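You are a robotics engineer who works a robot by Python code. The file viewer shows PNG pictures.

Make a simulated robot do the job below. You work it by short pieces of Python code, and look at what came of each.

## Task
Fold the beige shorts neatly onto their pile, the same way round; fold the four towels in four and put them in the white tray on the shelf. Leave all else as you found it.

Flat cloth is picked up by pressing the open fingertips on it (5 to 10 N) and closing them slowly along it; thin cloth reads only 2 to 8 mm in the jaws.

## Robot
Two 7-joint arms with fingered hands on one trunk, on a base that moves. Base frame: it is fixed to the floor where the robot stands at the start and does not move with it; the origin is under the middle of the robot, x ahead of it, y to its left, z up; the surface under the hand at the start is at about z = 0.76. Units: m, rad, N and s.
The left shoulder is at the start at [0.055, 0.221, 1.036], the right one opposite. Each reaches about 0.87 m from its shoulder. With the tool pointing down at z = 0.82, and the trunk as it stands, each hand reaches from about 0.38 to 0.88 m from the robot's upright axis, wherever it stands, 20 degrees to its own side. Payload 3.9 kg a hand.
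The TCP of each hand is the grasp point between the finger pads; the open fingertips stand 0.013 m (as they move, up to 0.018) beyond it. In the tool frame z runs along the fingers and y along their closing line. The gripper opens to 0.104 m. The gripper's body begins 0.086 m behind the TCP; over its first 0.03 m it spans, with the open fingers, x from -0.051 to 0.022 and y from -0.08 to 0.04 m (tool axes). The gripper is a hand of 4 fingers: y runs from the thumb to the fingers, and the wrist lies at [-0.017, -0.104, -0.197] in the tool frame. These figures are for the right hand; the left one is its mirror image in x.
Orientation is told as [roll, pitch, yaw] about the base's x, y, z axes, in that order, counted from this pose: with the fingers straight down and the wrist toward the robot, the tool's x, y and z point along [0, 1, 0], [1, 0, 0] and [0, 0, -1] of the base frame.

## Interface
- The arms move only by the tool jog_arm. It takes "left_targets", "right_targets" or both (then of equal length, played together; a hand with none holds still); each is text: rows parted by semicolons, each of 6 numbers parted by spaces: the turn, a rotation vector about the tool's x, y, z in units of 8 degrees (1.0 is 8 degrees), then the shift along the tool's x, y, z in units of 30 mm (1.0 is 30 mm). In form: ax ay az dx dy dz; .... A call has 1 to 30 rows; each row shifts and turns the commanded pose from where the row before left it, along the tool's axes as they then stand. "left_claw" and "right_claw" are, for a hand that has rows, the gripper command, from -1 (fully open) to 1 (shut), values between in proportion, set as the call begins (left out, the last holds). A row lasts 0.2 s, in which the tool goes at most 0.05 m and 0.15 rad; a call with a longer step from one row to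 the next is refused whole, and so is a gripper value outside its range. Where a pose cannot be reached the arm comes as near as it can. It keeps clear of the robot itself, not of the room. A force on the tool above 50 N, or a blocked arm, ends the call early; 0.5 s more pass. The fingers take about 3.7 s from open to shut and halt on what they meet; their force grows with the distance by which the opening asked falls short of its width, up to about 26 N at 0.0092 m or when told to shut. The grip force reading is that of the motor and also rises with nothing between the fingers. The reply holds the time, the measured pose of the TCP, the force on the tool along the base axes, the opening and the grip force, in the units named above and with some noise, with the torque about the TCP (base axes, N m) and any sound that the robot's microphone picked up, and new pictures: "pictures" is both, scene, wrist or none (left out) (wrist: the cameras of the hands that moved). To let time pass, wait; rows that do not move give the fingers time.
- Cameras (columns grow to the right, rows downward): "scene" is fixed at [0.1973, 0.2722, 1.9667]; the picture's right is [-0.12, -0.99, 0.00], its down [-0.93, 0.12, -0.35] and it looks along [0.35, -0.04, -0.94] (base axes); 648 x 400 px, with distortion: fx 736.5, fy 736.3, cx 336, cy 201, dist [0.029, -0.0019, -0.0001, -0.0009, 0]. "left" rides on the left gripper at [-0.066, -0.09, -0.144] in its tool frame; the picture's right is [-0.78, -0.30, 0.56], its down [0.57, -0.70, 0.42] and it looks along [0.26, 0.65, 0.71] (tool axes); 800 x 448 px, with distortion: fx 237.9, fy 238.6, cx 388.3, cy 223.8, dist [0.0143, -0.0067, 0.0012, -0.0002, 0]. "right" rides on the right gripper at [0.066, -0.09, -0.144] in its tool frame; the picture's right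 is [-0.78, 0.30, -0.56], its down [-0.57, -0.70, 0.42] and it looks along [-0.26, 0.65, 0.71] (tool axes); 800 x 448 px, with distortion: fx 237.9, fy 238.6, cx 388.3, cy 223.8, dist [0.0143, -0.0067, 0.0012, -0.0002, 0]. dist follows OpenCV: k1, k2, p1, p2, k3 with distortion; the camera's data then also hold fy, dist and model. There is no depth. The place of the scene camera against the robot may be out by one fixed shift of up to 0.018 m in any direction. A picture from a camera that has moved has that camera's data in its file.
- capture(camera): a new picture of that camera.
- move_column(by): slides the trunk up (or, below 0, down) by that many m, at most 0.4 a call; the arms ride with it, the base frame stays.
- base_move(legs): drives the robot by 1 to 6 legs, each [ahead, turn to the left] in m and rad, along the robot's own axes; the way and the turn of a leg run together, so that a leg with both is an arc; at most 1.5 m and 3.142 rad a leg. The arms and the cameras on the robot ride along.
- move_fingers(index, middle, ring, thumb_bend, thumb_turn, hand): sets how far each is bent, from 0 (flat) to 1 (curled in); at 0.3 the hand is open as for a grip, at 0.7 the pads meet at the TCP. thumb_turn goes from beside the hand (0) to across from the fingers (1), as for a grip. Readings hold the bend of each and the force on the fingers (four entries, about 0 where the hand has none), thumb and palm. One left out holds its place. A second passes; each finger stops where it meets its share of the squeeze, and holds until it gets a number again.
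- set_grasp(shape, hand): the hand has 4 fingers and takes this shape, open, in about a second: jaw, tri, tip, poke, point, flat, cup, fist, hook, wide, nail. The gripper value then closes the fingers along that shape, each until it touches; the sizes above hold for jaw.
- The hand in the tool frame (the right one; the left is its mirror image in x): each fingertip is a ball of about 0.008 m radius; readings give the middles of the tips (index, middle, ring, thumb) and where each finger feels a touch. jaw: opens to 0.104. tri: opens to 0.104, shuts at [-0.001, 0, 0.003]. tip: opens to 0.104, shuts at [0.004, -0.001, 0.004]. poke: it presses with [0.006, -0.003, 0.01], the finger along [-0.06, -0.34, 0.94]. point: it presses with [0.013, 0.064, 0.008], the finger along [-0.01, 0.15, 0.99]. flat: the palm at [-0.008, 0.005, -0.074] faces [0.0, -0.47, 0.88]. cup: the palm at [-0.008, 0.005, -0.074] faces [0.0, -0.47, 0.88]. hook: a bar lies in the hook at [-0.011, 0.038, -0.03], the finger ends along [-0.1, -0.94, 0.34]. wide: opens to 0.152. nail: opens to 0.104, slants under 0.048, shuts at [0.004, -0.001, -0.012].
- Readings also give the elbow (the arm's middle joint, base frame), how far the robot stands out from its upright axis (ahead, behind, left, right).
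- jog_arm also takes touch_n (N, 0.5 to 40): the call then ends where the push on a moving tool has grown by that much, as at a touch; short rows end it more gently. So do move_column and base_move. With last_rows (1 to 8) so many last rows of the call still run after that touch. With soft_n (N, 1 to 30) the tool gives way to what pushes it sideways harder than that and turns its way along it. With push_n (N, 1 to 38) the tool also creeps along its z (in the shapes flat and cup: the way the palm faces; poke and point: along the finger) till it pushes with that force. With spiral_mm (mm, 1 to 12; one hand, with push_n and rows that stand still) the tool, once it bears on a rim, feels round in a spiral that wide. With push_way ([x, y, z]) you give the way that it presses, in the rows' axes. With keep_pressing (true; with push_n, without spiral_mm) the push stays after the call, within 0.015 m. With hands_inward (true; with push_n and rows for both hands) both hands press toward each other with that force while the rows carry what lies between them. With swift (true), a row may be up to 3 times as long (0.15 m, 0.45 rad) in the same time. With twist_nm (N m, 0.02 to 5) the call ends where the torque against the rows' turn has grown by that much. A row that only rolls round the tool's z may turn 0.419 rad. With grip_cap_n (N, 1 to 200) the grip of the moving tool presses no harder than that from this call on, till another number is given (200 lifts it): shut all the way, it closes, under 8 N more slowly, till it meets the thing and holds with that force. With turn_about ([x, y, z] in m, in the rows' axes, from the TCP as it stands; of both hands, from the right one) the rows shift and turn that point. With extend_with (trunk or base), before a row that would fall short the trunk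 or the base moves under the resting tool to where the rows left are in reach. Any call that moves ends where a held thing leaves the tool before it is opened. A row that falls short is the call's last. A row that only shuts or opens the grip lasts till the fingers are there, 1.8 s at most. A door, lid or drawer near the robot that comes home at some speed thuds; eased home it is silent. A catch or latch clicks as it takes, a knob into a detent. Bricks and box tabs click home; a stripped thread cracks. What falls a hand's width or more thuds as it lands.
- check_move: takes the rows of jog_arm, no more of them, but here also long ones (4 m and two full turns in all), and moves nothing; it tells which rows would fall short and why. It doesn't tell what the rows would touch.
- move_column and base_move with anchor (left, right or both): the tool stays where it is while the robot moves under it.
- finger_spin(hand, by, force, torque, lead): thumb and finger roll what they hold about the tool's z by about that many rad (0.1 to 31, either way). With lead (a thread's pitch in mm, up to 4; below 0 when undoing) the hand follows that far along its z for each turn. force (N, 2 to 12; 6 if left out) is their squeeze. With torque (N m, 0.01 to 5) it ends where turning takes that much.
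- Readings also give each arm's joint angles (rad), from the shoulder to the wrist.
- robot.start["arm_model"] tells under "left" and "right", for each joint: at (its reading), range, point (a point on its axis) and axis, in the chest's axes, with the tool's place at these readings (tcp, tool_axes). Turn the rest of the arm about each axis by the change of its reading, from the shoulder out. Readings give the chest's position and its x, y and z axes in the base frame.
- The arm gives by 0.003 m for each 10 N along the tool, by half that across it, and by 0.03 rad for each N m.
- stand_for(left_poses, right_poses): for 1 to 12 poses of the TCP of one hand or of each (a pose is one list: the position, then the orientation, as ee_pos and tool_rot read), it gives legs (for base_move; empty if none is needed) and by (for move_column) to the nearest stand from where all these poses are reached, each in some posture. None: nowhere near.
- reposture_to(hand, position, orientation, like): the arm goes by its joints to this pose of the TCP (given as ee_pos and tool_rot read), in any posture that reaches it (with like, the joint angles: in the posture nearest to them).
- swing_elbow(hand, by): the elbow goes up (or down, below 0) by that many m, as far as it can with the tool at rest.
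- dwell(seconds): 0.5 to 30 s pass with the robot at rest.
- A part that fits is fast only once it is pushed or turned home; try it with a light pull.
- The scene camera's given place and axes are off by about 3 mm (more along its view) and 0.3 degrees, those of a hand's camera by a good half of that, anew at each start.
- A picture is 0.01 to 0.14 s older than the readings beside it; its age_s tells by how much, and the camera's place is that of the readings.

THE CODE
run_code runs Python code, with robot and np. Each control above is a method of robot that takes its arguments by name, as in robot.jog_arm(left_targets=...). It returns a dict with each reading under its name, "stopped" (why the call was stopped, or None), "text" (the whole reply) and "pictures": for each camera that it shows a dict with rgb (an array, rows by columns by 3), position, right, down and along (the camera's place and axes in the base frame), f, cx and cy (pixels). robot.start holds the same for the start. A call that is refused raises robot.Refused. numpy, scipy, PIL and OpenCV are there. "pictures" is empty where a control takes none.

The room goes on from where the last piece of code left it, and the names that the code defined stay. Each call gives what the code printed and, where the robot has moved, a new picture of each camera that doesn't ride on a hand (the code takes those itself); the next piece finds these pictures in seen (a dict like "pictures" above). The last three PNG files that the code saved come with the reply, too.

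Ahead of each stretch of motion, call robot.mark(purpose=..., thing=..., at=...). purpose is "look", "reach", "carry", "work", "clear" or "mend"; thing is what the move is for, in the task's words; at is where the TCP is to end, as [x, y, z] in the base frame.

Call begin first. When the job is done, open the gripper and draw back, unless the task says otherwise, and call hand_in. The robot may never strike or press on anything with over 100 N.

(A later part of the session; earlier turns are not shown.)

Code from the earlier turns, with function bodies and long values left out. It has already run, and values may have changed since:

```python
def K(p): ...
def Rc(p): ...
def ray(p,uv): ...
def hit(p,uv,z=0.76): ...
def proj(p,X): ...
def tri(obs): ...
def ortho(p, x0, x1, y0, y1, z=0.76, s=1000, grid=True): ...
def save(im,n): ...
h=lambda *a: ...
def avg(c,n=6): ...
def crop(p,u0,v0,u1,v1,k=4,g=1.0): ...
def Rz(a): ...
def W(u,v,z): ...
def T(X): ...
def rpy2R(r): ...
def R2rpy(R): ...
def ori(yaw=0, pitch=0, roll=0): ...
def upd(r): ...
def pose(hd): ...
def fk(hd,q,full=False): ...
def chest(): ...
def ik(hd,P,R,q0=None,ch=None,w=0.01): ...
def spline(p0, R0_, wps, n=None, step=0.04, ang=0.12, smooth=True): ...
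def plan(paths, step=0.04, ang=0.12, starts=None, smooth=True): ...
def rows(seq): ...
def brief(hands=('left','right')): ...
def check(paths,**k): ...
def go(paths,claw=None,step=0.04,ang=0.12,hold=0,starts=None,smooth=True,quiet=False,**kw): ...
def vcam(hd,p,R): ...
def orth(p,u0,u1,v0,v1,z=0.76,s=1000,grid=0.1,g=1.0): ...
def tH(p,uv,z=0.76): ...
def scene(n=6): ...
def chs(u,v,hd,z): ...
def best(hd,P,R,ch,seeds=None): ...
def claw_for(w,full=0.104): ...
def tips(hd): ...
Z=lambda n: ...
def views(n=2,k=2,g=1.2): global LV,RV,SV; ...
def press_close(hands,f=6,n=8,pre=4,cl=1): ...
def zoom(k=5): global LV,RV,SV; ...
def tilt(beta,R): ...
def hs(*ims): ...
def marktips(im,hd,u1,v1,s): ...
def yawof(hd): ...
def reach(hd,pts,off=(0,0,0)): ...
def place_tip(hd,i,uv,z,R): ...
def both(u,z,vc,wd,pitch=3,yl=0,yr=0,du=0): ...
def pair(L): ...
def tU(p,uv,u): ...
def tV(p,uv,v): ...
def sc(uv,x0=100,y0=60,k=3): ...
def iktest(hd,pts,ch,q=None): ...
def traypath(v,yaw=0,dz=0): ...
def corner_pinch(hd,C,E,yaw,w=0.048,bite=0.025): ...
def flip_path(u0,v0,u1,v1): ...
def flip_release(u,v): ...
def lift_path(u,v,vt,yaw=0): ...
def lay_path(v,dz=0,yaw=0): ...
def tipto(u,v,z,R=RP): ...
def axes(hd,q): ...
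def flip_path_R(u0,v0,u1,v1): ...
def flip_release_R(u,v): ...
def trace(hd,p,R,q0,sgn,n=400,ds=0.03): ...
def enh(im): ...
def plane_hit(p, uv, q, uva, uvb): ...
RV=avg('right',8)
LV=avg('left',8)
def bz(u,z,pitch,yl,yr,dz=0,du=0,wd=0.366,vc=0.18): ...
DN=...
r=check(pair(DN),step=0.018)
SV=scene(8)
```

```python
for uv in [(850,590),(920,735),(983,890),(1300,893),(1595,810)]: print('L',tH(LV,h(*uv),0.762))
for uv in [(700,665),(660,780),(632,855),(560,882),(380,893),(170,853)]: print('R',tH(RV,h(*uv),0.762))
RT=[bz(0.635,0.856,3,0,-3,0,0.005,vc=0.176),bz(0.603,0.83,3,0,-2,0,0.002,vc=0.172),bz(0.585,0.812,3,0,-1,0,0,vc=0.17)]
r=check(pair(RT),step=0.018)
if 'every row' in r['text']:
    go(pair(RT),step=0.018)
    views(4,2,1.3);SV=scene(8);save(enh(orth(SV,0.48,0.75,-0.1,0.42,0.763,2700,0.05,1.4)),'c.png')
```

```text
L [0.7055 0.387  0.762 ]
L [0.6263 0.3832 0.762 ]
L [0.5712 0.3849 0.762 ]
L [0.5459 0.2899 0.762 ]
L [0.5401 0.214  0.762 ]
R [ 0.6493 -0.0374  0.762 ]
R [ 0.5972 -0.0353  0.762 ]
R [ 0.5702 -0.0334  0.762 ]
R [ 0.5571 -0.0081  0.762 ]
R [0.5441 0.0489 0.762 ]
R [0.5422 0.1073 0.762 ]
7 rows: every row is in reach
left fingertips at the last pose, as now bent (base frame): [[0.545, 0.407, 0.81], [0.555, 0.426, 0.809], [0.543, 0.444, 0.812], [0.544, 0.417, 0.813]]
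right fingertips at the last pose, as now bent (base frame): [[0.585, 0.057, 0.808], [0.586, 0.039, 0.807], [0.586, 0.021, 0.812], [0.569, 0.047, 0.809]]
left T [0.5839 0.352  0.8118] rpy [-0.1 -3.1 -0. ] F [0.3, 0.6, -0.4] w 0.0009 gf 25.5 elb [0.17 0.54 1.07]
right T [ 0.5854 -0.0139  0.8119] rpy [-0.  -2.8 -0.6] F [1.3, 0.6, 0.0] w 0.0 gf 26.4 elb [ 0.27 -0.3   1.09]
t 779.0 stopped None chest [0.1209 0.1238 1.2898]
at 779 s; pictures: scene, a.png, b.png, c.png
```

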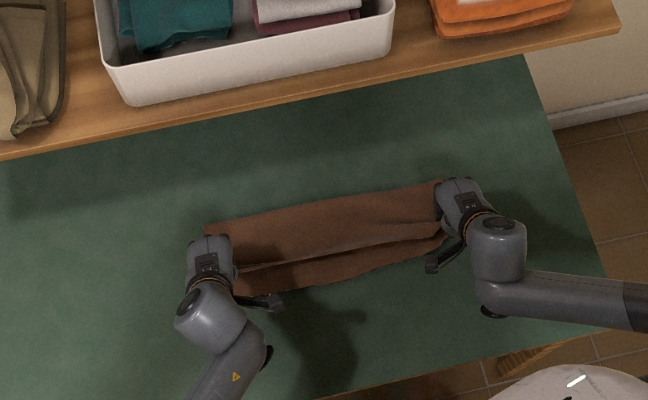

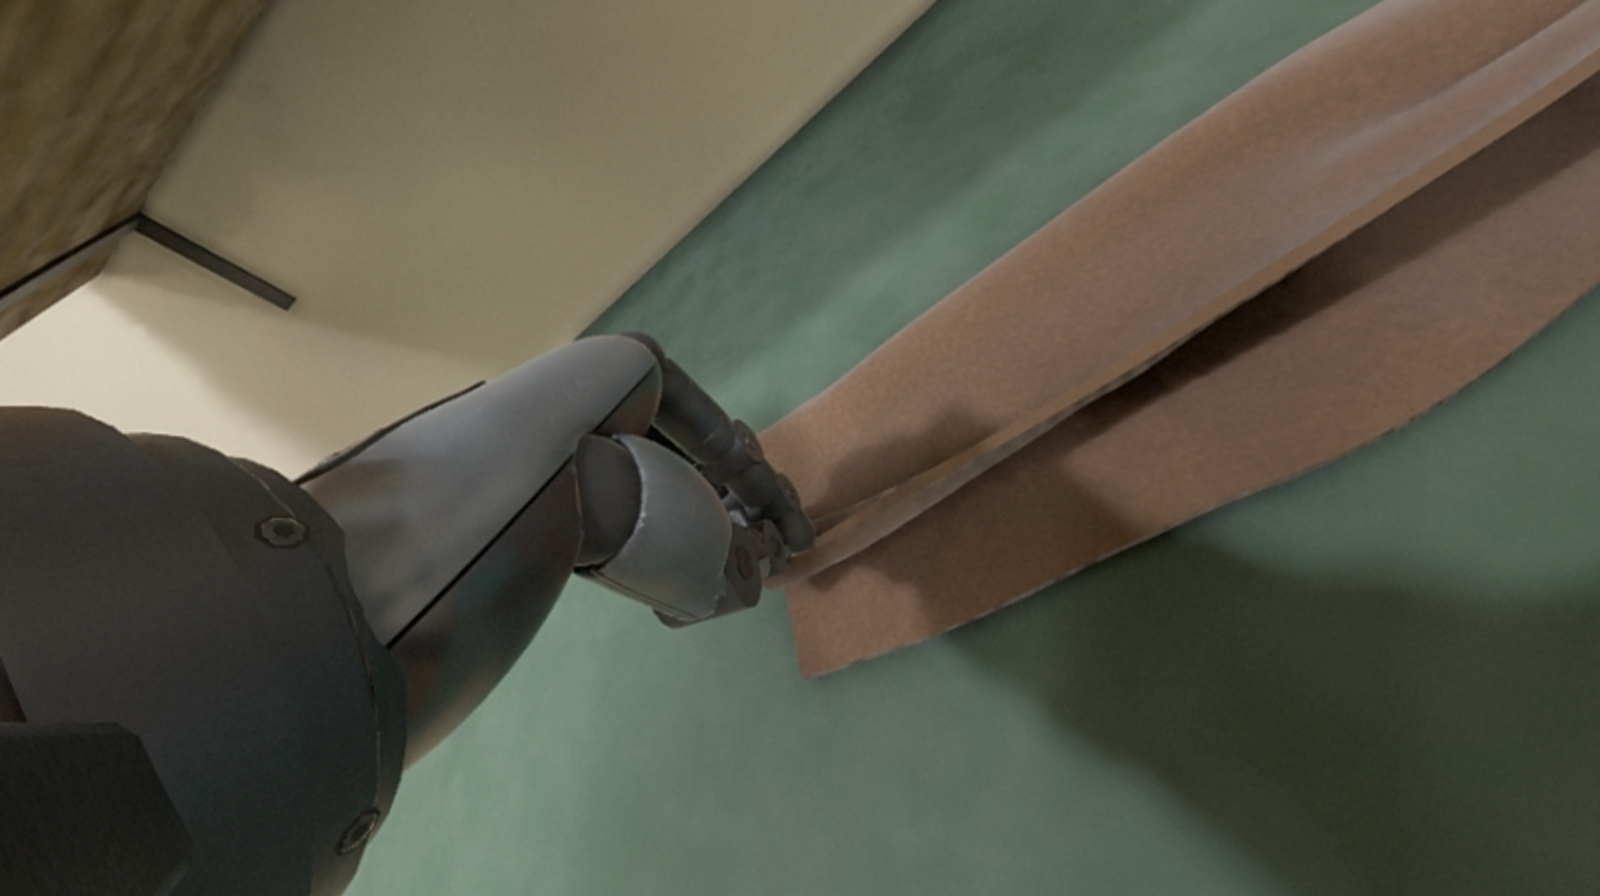

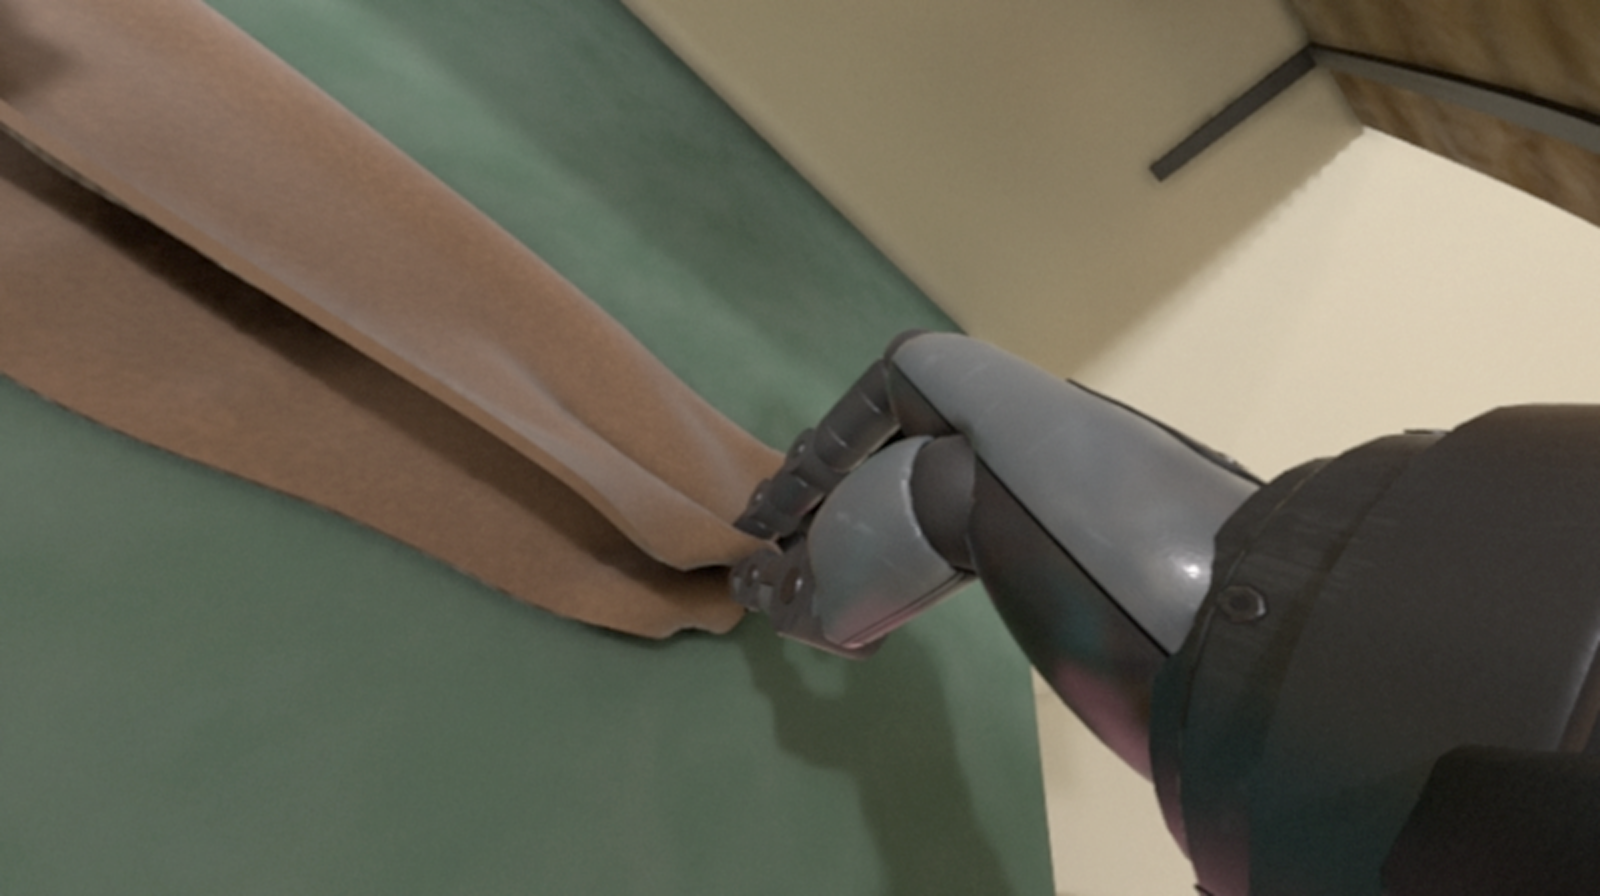

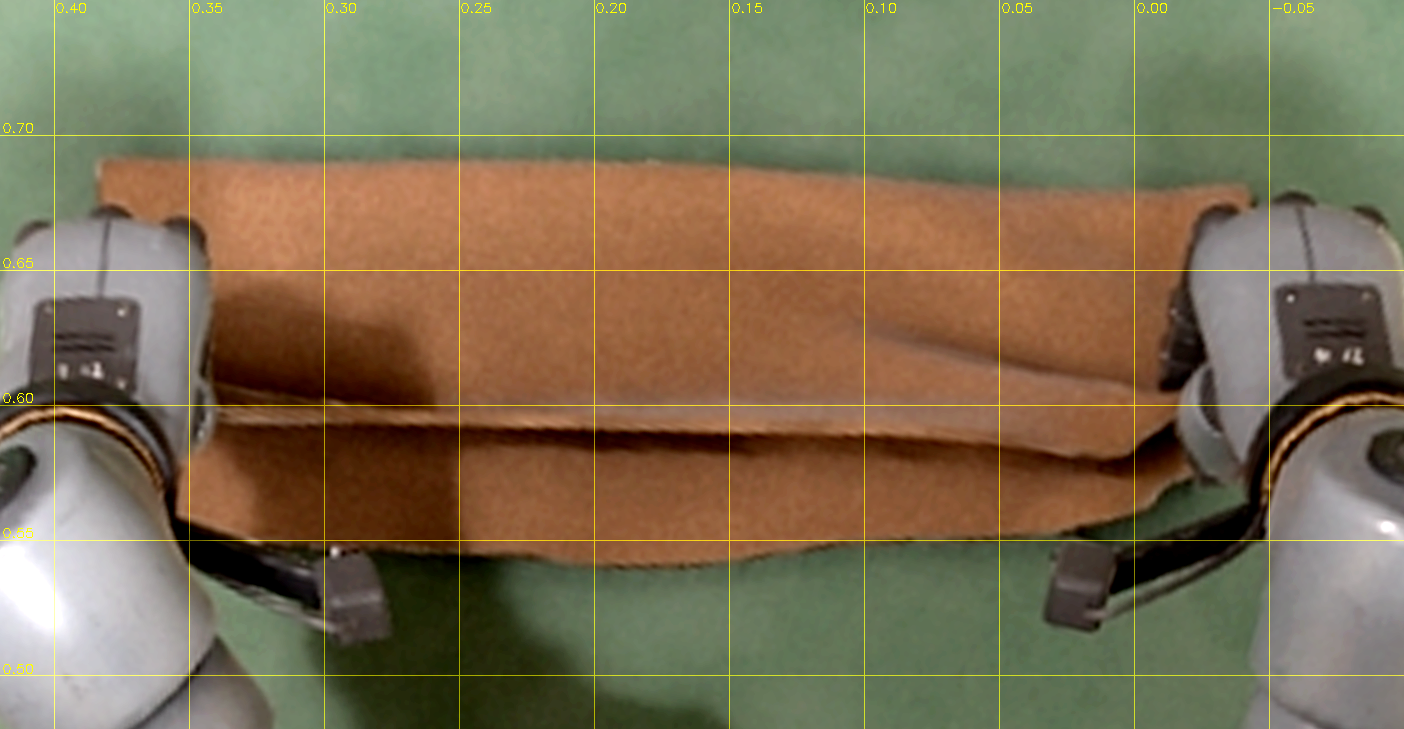

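```python
print(tH(LV,h(805,679),0.762))
go({'left':[(W(0.572,0.353,0.795),ori(0,4))],'right':[(W(0.577,-0.013,0.796),ori(0,4))]},step=0.008,quiet=True)
robot.mark(purpose='clear',thing='brown towel',at=W(0.574,0.17,0.845).tolist())
go({'left':[(W(0.572,0.353,0.798),ori(0,4))],'right':[(W(0.577,-0.013,0.799),ori(0,4))]},step=0.0005,claw={'left':claw_for(0.05),'right':claw_for(0.05)})
views(3,2,1.3)
```

```text
[0.5561 0.3863 0.762 ]
left T [0.5729 0.3525 0.798 ] rpy [ 0.2 -4.2  0.4] F [0.1, 1.1, -0.5] w 0.0484 gf 0.0 elb [0.16 0.53 1.06]
right T [ 0.5766 -0.0121  0.7993] rpy [-0.2 -4.2 -0.2] F [1.1, -0.5, 0.4] w 0.0502 gf 0.1 elb [ 0.26 -0.3   1.09]
t 782.0 stopped None chest [0.1211 0.1238 1.2898]
at 782 s; pictures: scene, a.png, b.png
```

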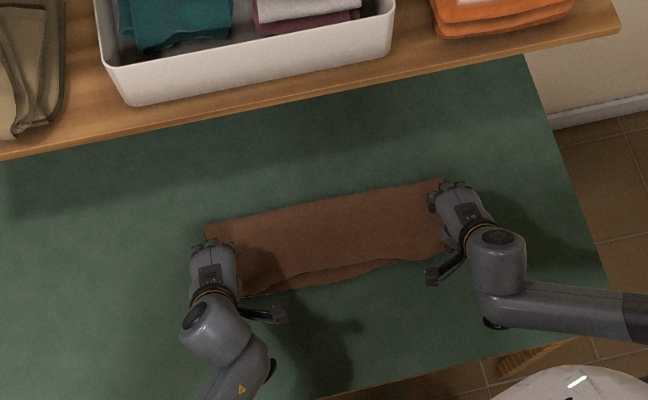

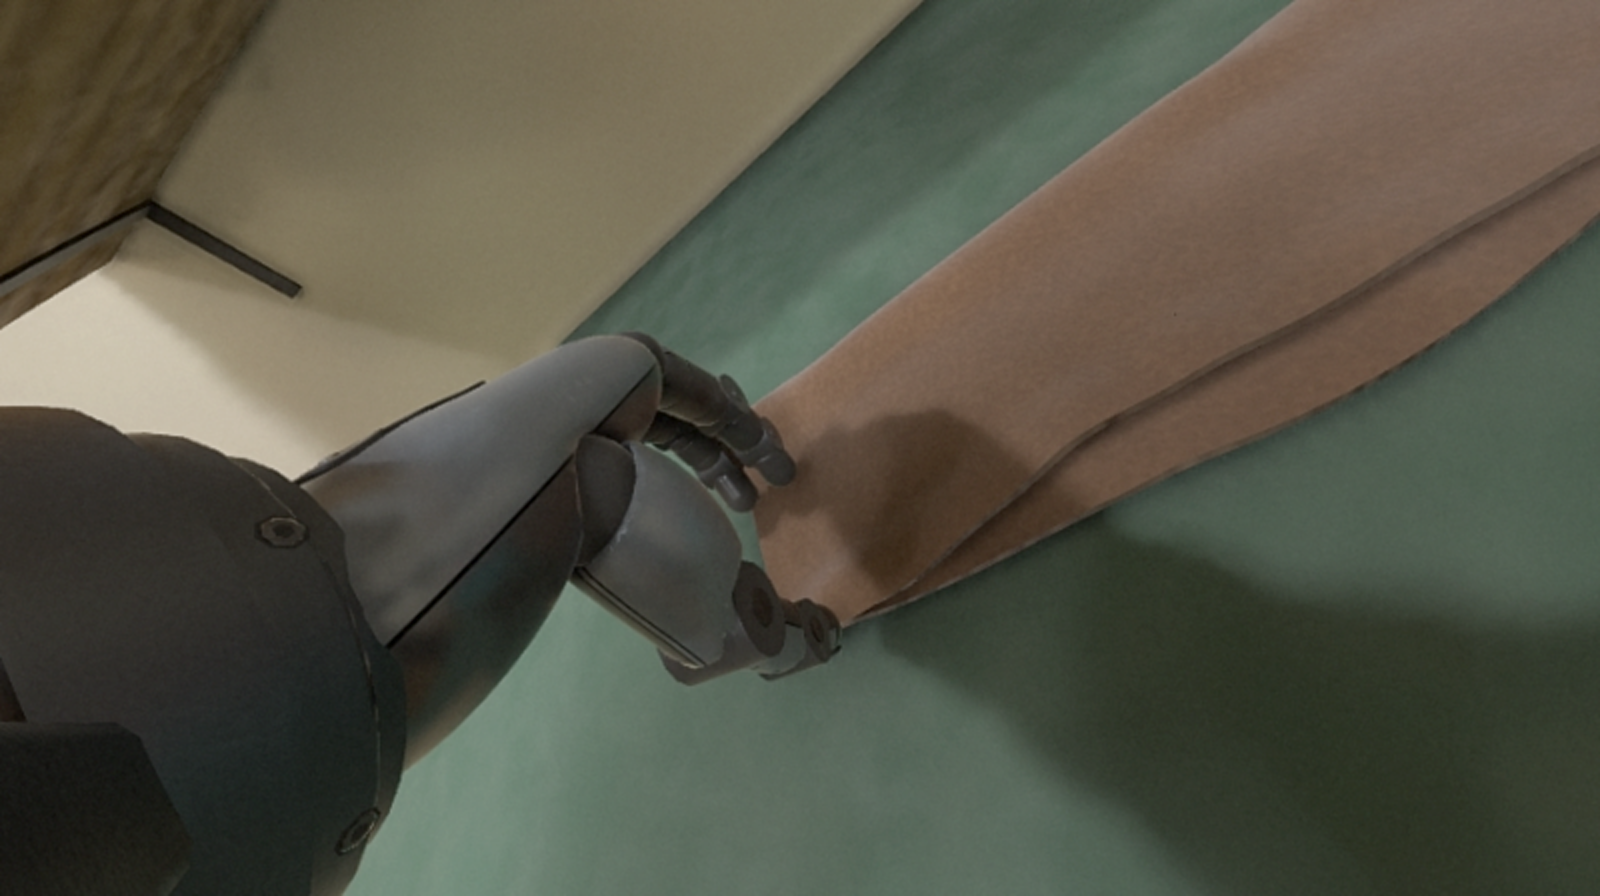

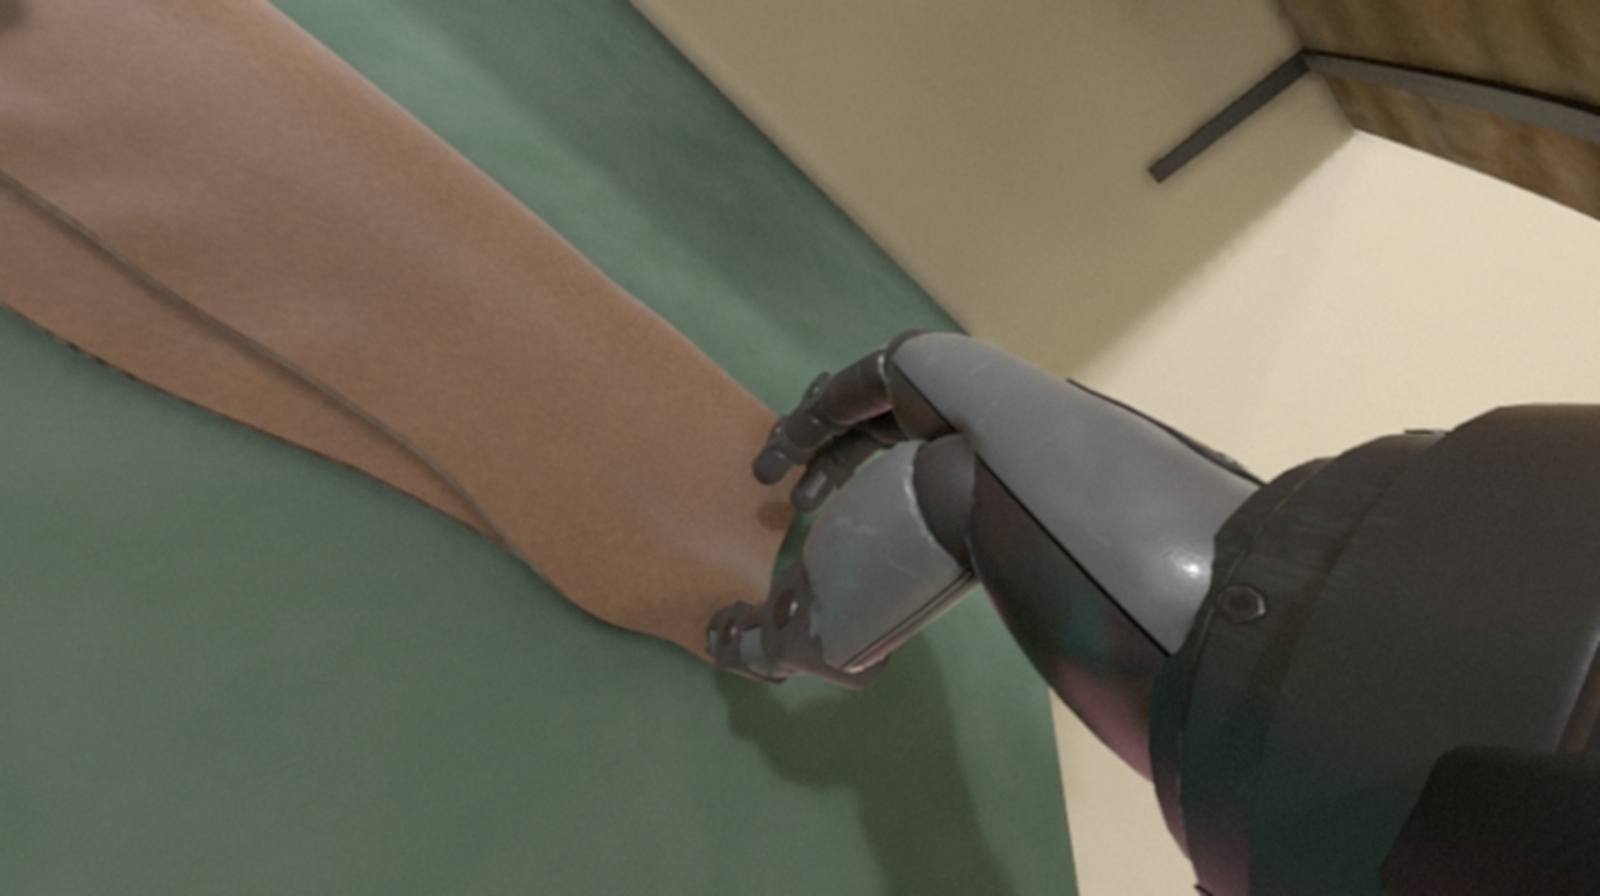

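```python
PL=[(W(0.572,0.355,0.835),ori(0,3)),(W(0.56,0.42,0.868),ori(-14,1)),(W(0.53,0.57,0.875),ori(-44,0))]
PR=[(W(0.577,-0.013,0.835),ori(0,3)),(W(0.582,0.02,0.866),ori(16,1)),(W(0.595,0.13,0.872),ori(52,0))]
r=check({'left':PL,'right':PR},step=0.03)
if 'every row' in r['text']:
    robot.mark(purpose='reach',thing='brown towel',at=W(0.615,0.36,0.78).tolist())
    go({'left':PL,'right':PR},step=0.03,claw={'right':claw_for(0.052)})
    views(4,2,1.3);SV=scene(8);save(enh(orth(SV,0.48,0.75,-0.1,0.42,0.765,2700,0.05,1.4)),'c.png');save(enh(crop(LV,370,110,510,185,10,1.3)),'a.png')
```

```text
9 rows: every row is in reach
left fingertips at the last pose, as now bent (base frame): [[0.484, 0.596, 0.871], [0.498, 0.612, 0.871], [0.511, 0.629, 0.875], [0.438, 0.645, 0.872]]
right fingertips at the last pose, as now bent (base frame): [[0.586, 0.226, 0.869], [0.604, 0.215, 0.869], [0.622, 0.204, 0.873], [0.559, 0.164, 0.869]]
left T [0.5298 0.5698 0.8762] rpy [  0.3   0.  -43.9] F [0.0, 0.6, -0.5] w 0.0484 gf 0.2 elb [0.21 0.64 1.31]
right T [0.5949 0.1283 0.8722] rpy [ 0.  -0.4 52.2] F [0.5, -0.2, 0.3] w 0.0513 gf 0.1 elb [ 0.39 -0.27  1.14]
t 784.7 stopped None chest [0.1208 0.1233 1.2891]
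at 785 s; pictures: scene, b.png, c.png, a.png
```

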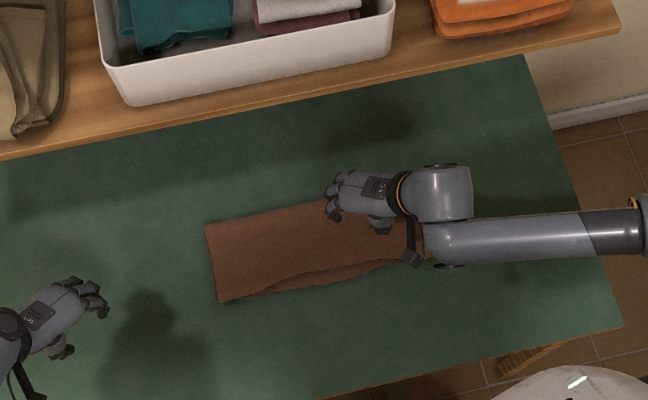

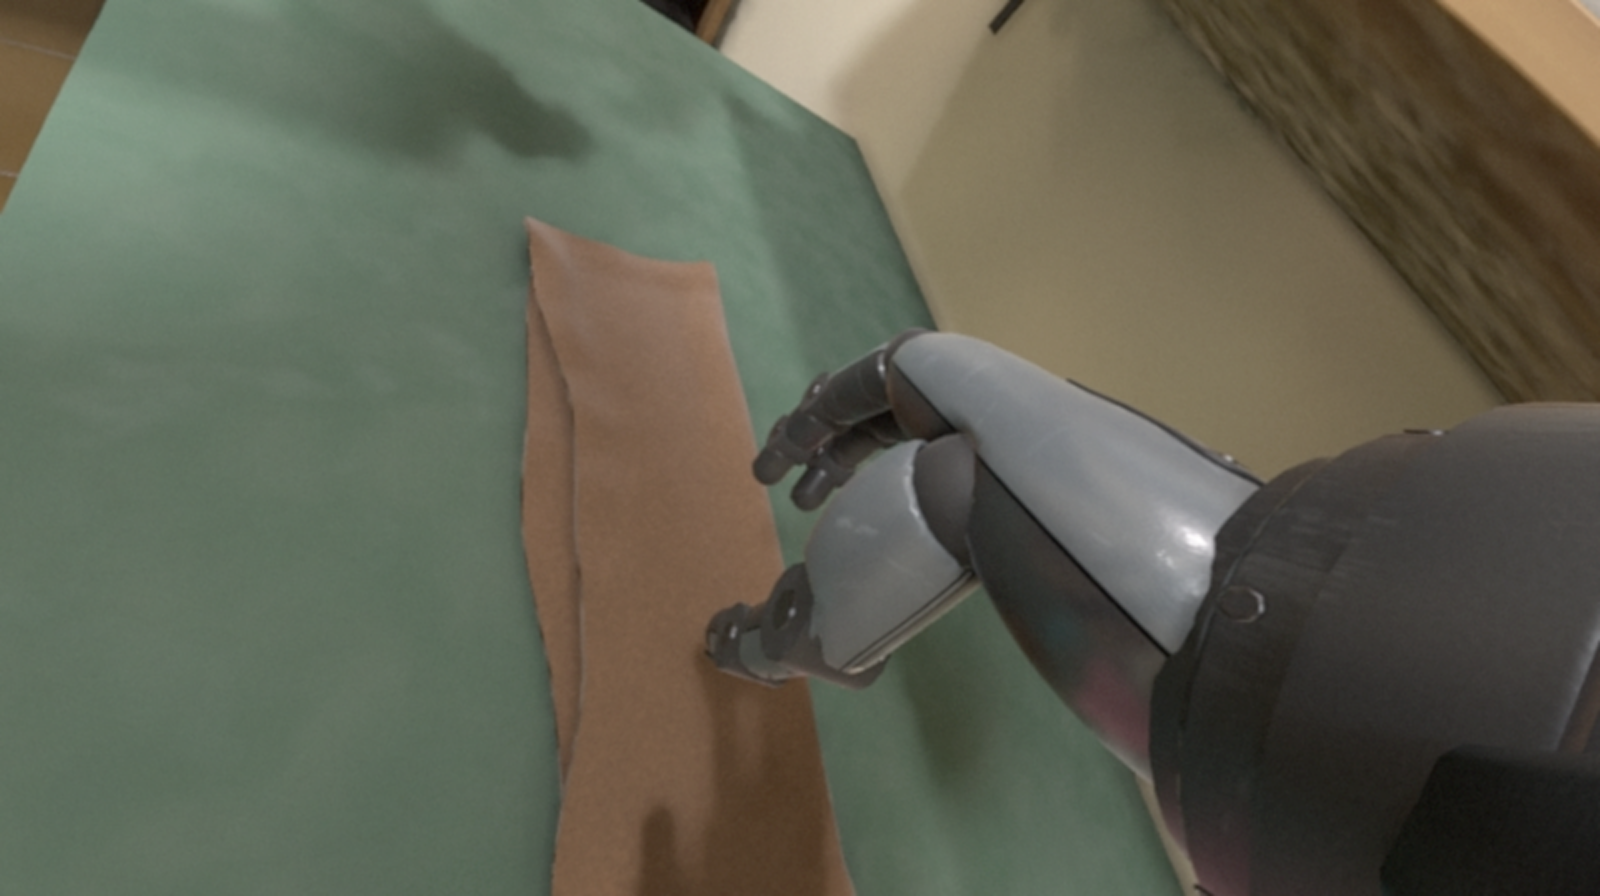

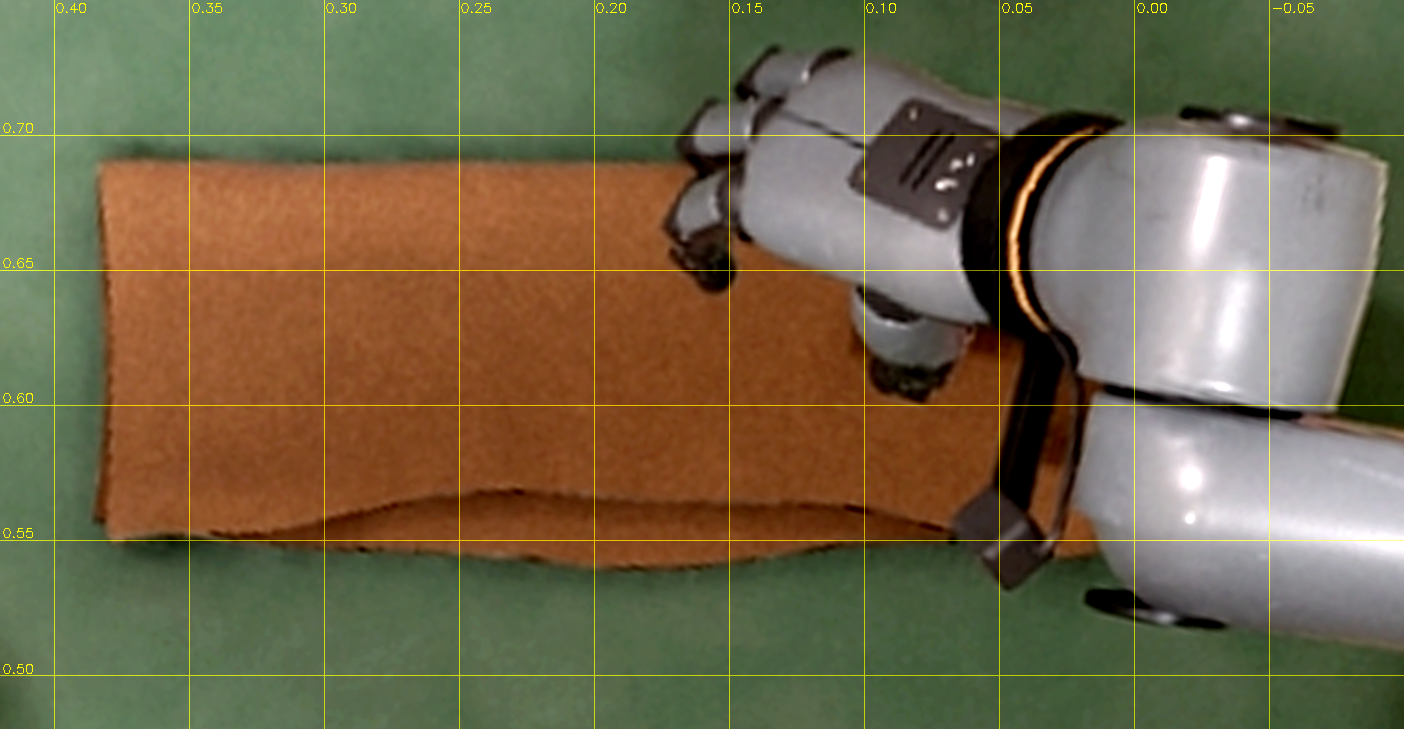

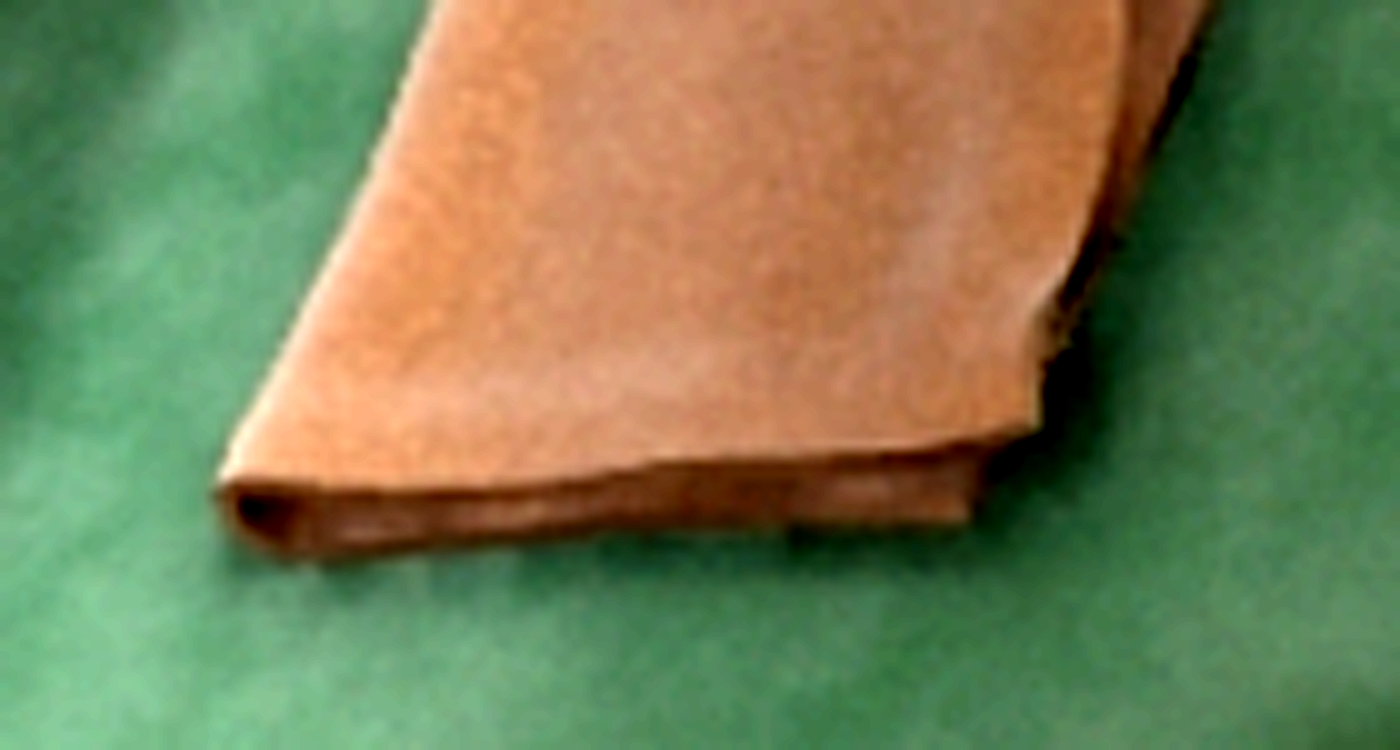

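```python
u0,v0=0.617,0.3595;u1,v1=0.609,0.022
PR=[(W(0.611,0.28,0.835),ori(80,-3)),(W(u0,v0-0.003,0.80),ori(88,-4)),(W(u0,v0,0.779),ori(88,-4))]
FP=flip_path_R(u0,v0,u1,v1)
r=check({'right':PR+FP},step=0.035)
if 'every row' in r['text']:
    go({'right':PR},step=0.028)
    print(tips('right').round(3).tolist())
    press_close(['right'],f=6,n=6,pre=4)
    robot.mark(purpose='work',thing='brown towel',at=W(u1,v1,0.803).tolist())
    go({'right':FP[:2]},step=0.02)
    views(3,2,1.3);save(enh(crop(LV,350,30,550,180,7,1.3)),'a.png')
```

```text
20 rows: every row is in reach
right fingertips at the last pose, as now bent (base frame): [[0.589, 0.117, 0.818], [0.61, 0.119, 0.818], [0.631, 0.12, 0.822], [0.605, 0.061, 0.782]]
right T [0.6167 0.3611 0.7796] rpy [ 0.2  4.  88.2] F [1.0, 0.2, 0.5] w 0.0513 gf 0.1 elb [0.43 0.03 1.15]
t 787.1 stopped None chest [0.1211 0.1251 1.2892]
[[0.608, 0.394, 0.773], [0.629, 0.393, 0.774], [0.649, 0.394, 0.777], [0.615, 0.326, 0.779]]
right T [0.6171 0.36   0.7738] rpy [ 0.   3.9 88.1] F [1.2, -0.2, 6.2] w 0.0513 gf 0.0 elb [0.42 0.04 1.15]
t 788.2 stopped None chest [0.1206 0.1238 1.2892]
right T [0.6178 0.3576 0.7735] rpy [-0.1  4.4 88. ] F [1.0, -4.5, 6.8] w 0.0 gf 26.0 elb [0.42 0.04 1.15]
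t 792.2 stopped None chest [0.1202 0.1229 1.2892]
right [[0.612, 0.354, 0.771], [0.629, 0.356, 0.769], [0.647, 0.357, 0.772], [0.617, 0.334, 0.772]]
right T [0.615  0.316  0.8432] rpy [ 0.3 -3.5 88.8] F [0.9, -0.1, -0.1] w 0.0 gf 26.2 elb [ 0.47 -0.09  1.17]
t 793.8 stopped None chest [0.1217 0.1244 1.2887]
at 794 s; pictures: scene, b.png, a.png
```

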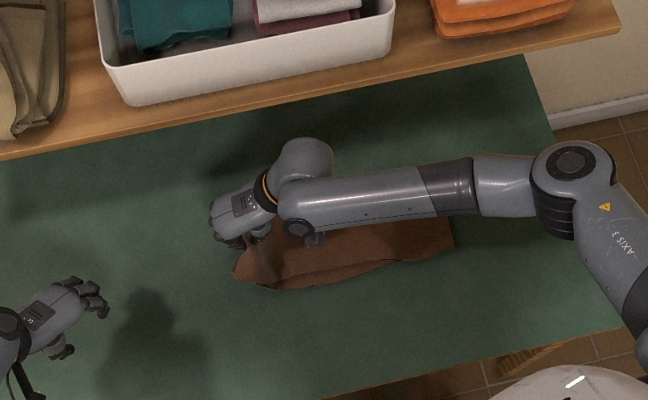

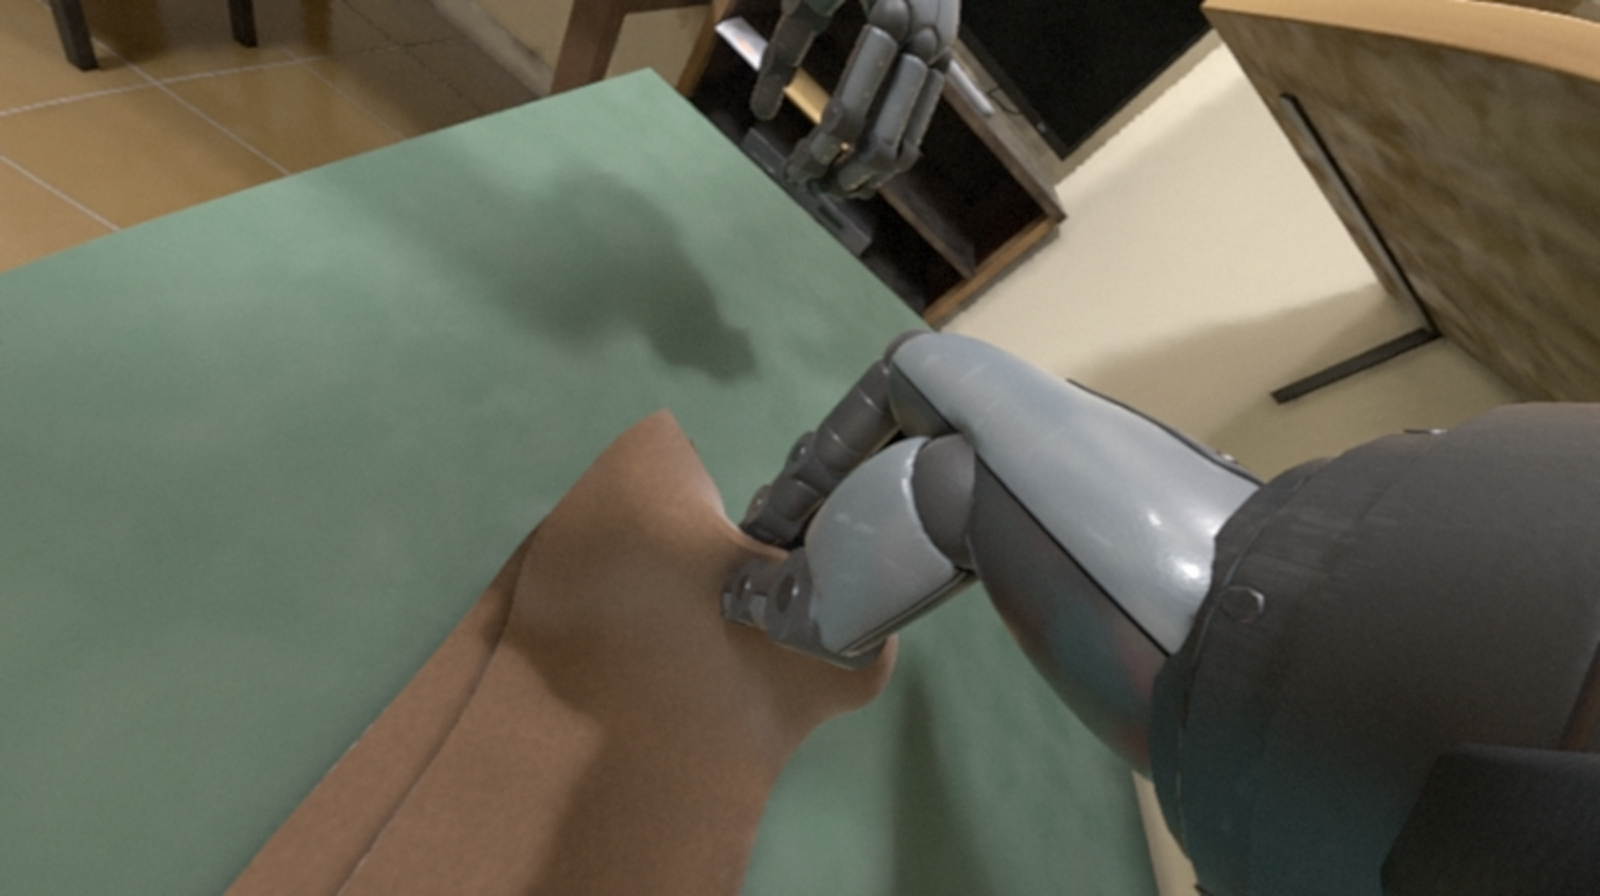

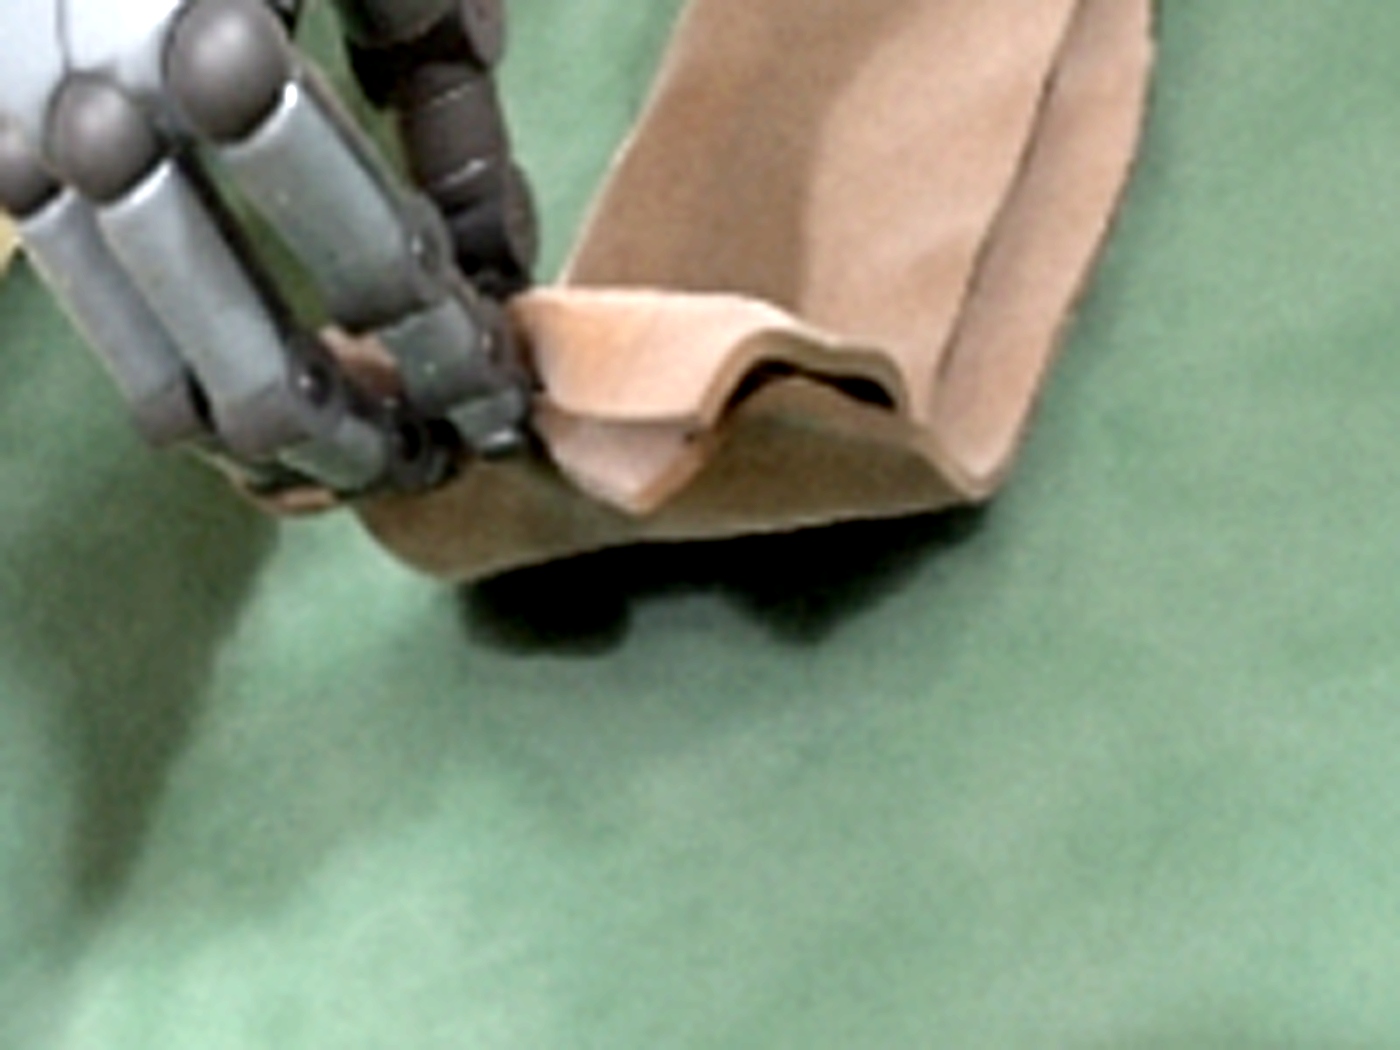

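```python
go({'right':FP[2:]},step=0.022)
views(3,2,1.3);SV=scene(8);save(enh(orth(SV,0.48,0.75,-0.15,0.3,0.775,2700,0.05,1.4)),'c.png');save(enh(crop(LV,380,0,580,120,7,1.3)),'a.png')
```

```text
right T [0.6098 0.0211 0.8034] rpy [  0.  -33.   90.1] F [-0.3, 0.1, 0.5] w 0.0 gf 26.2 elb [ 0.35 -0.27  1.1 ]
t 797.6 stopped None chest [0.1213 0.1237 1.2896]
at 798 s; pictures: scene, b.png, c.png, a.png
```

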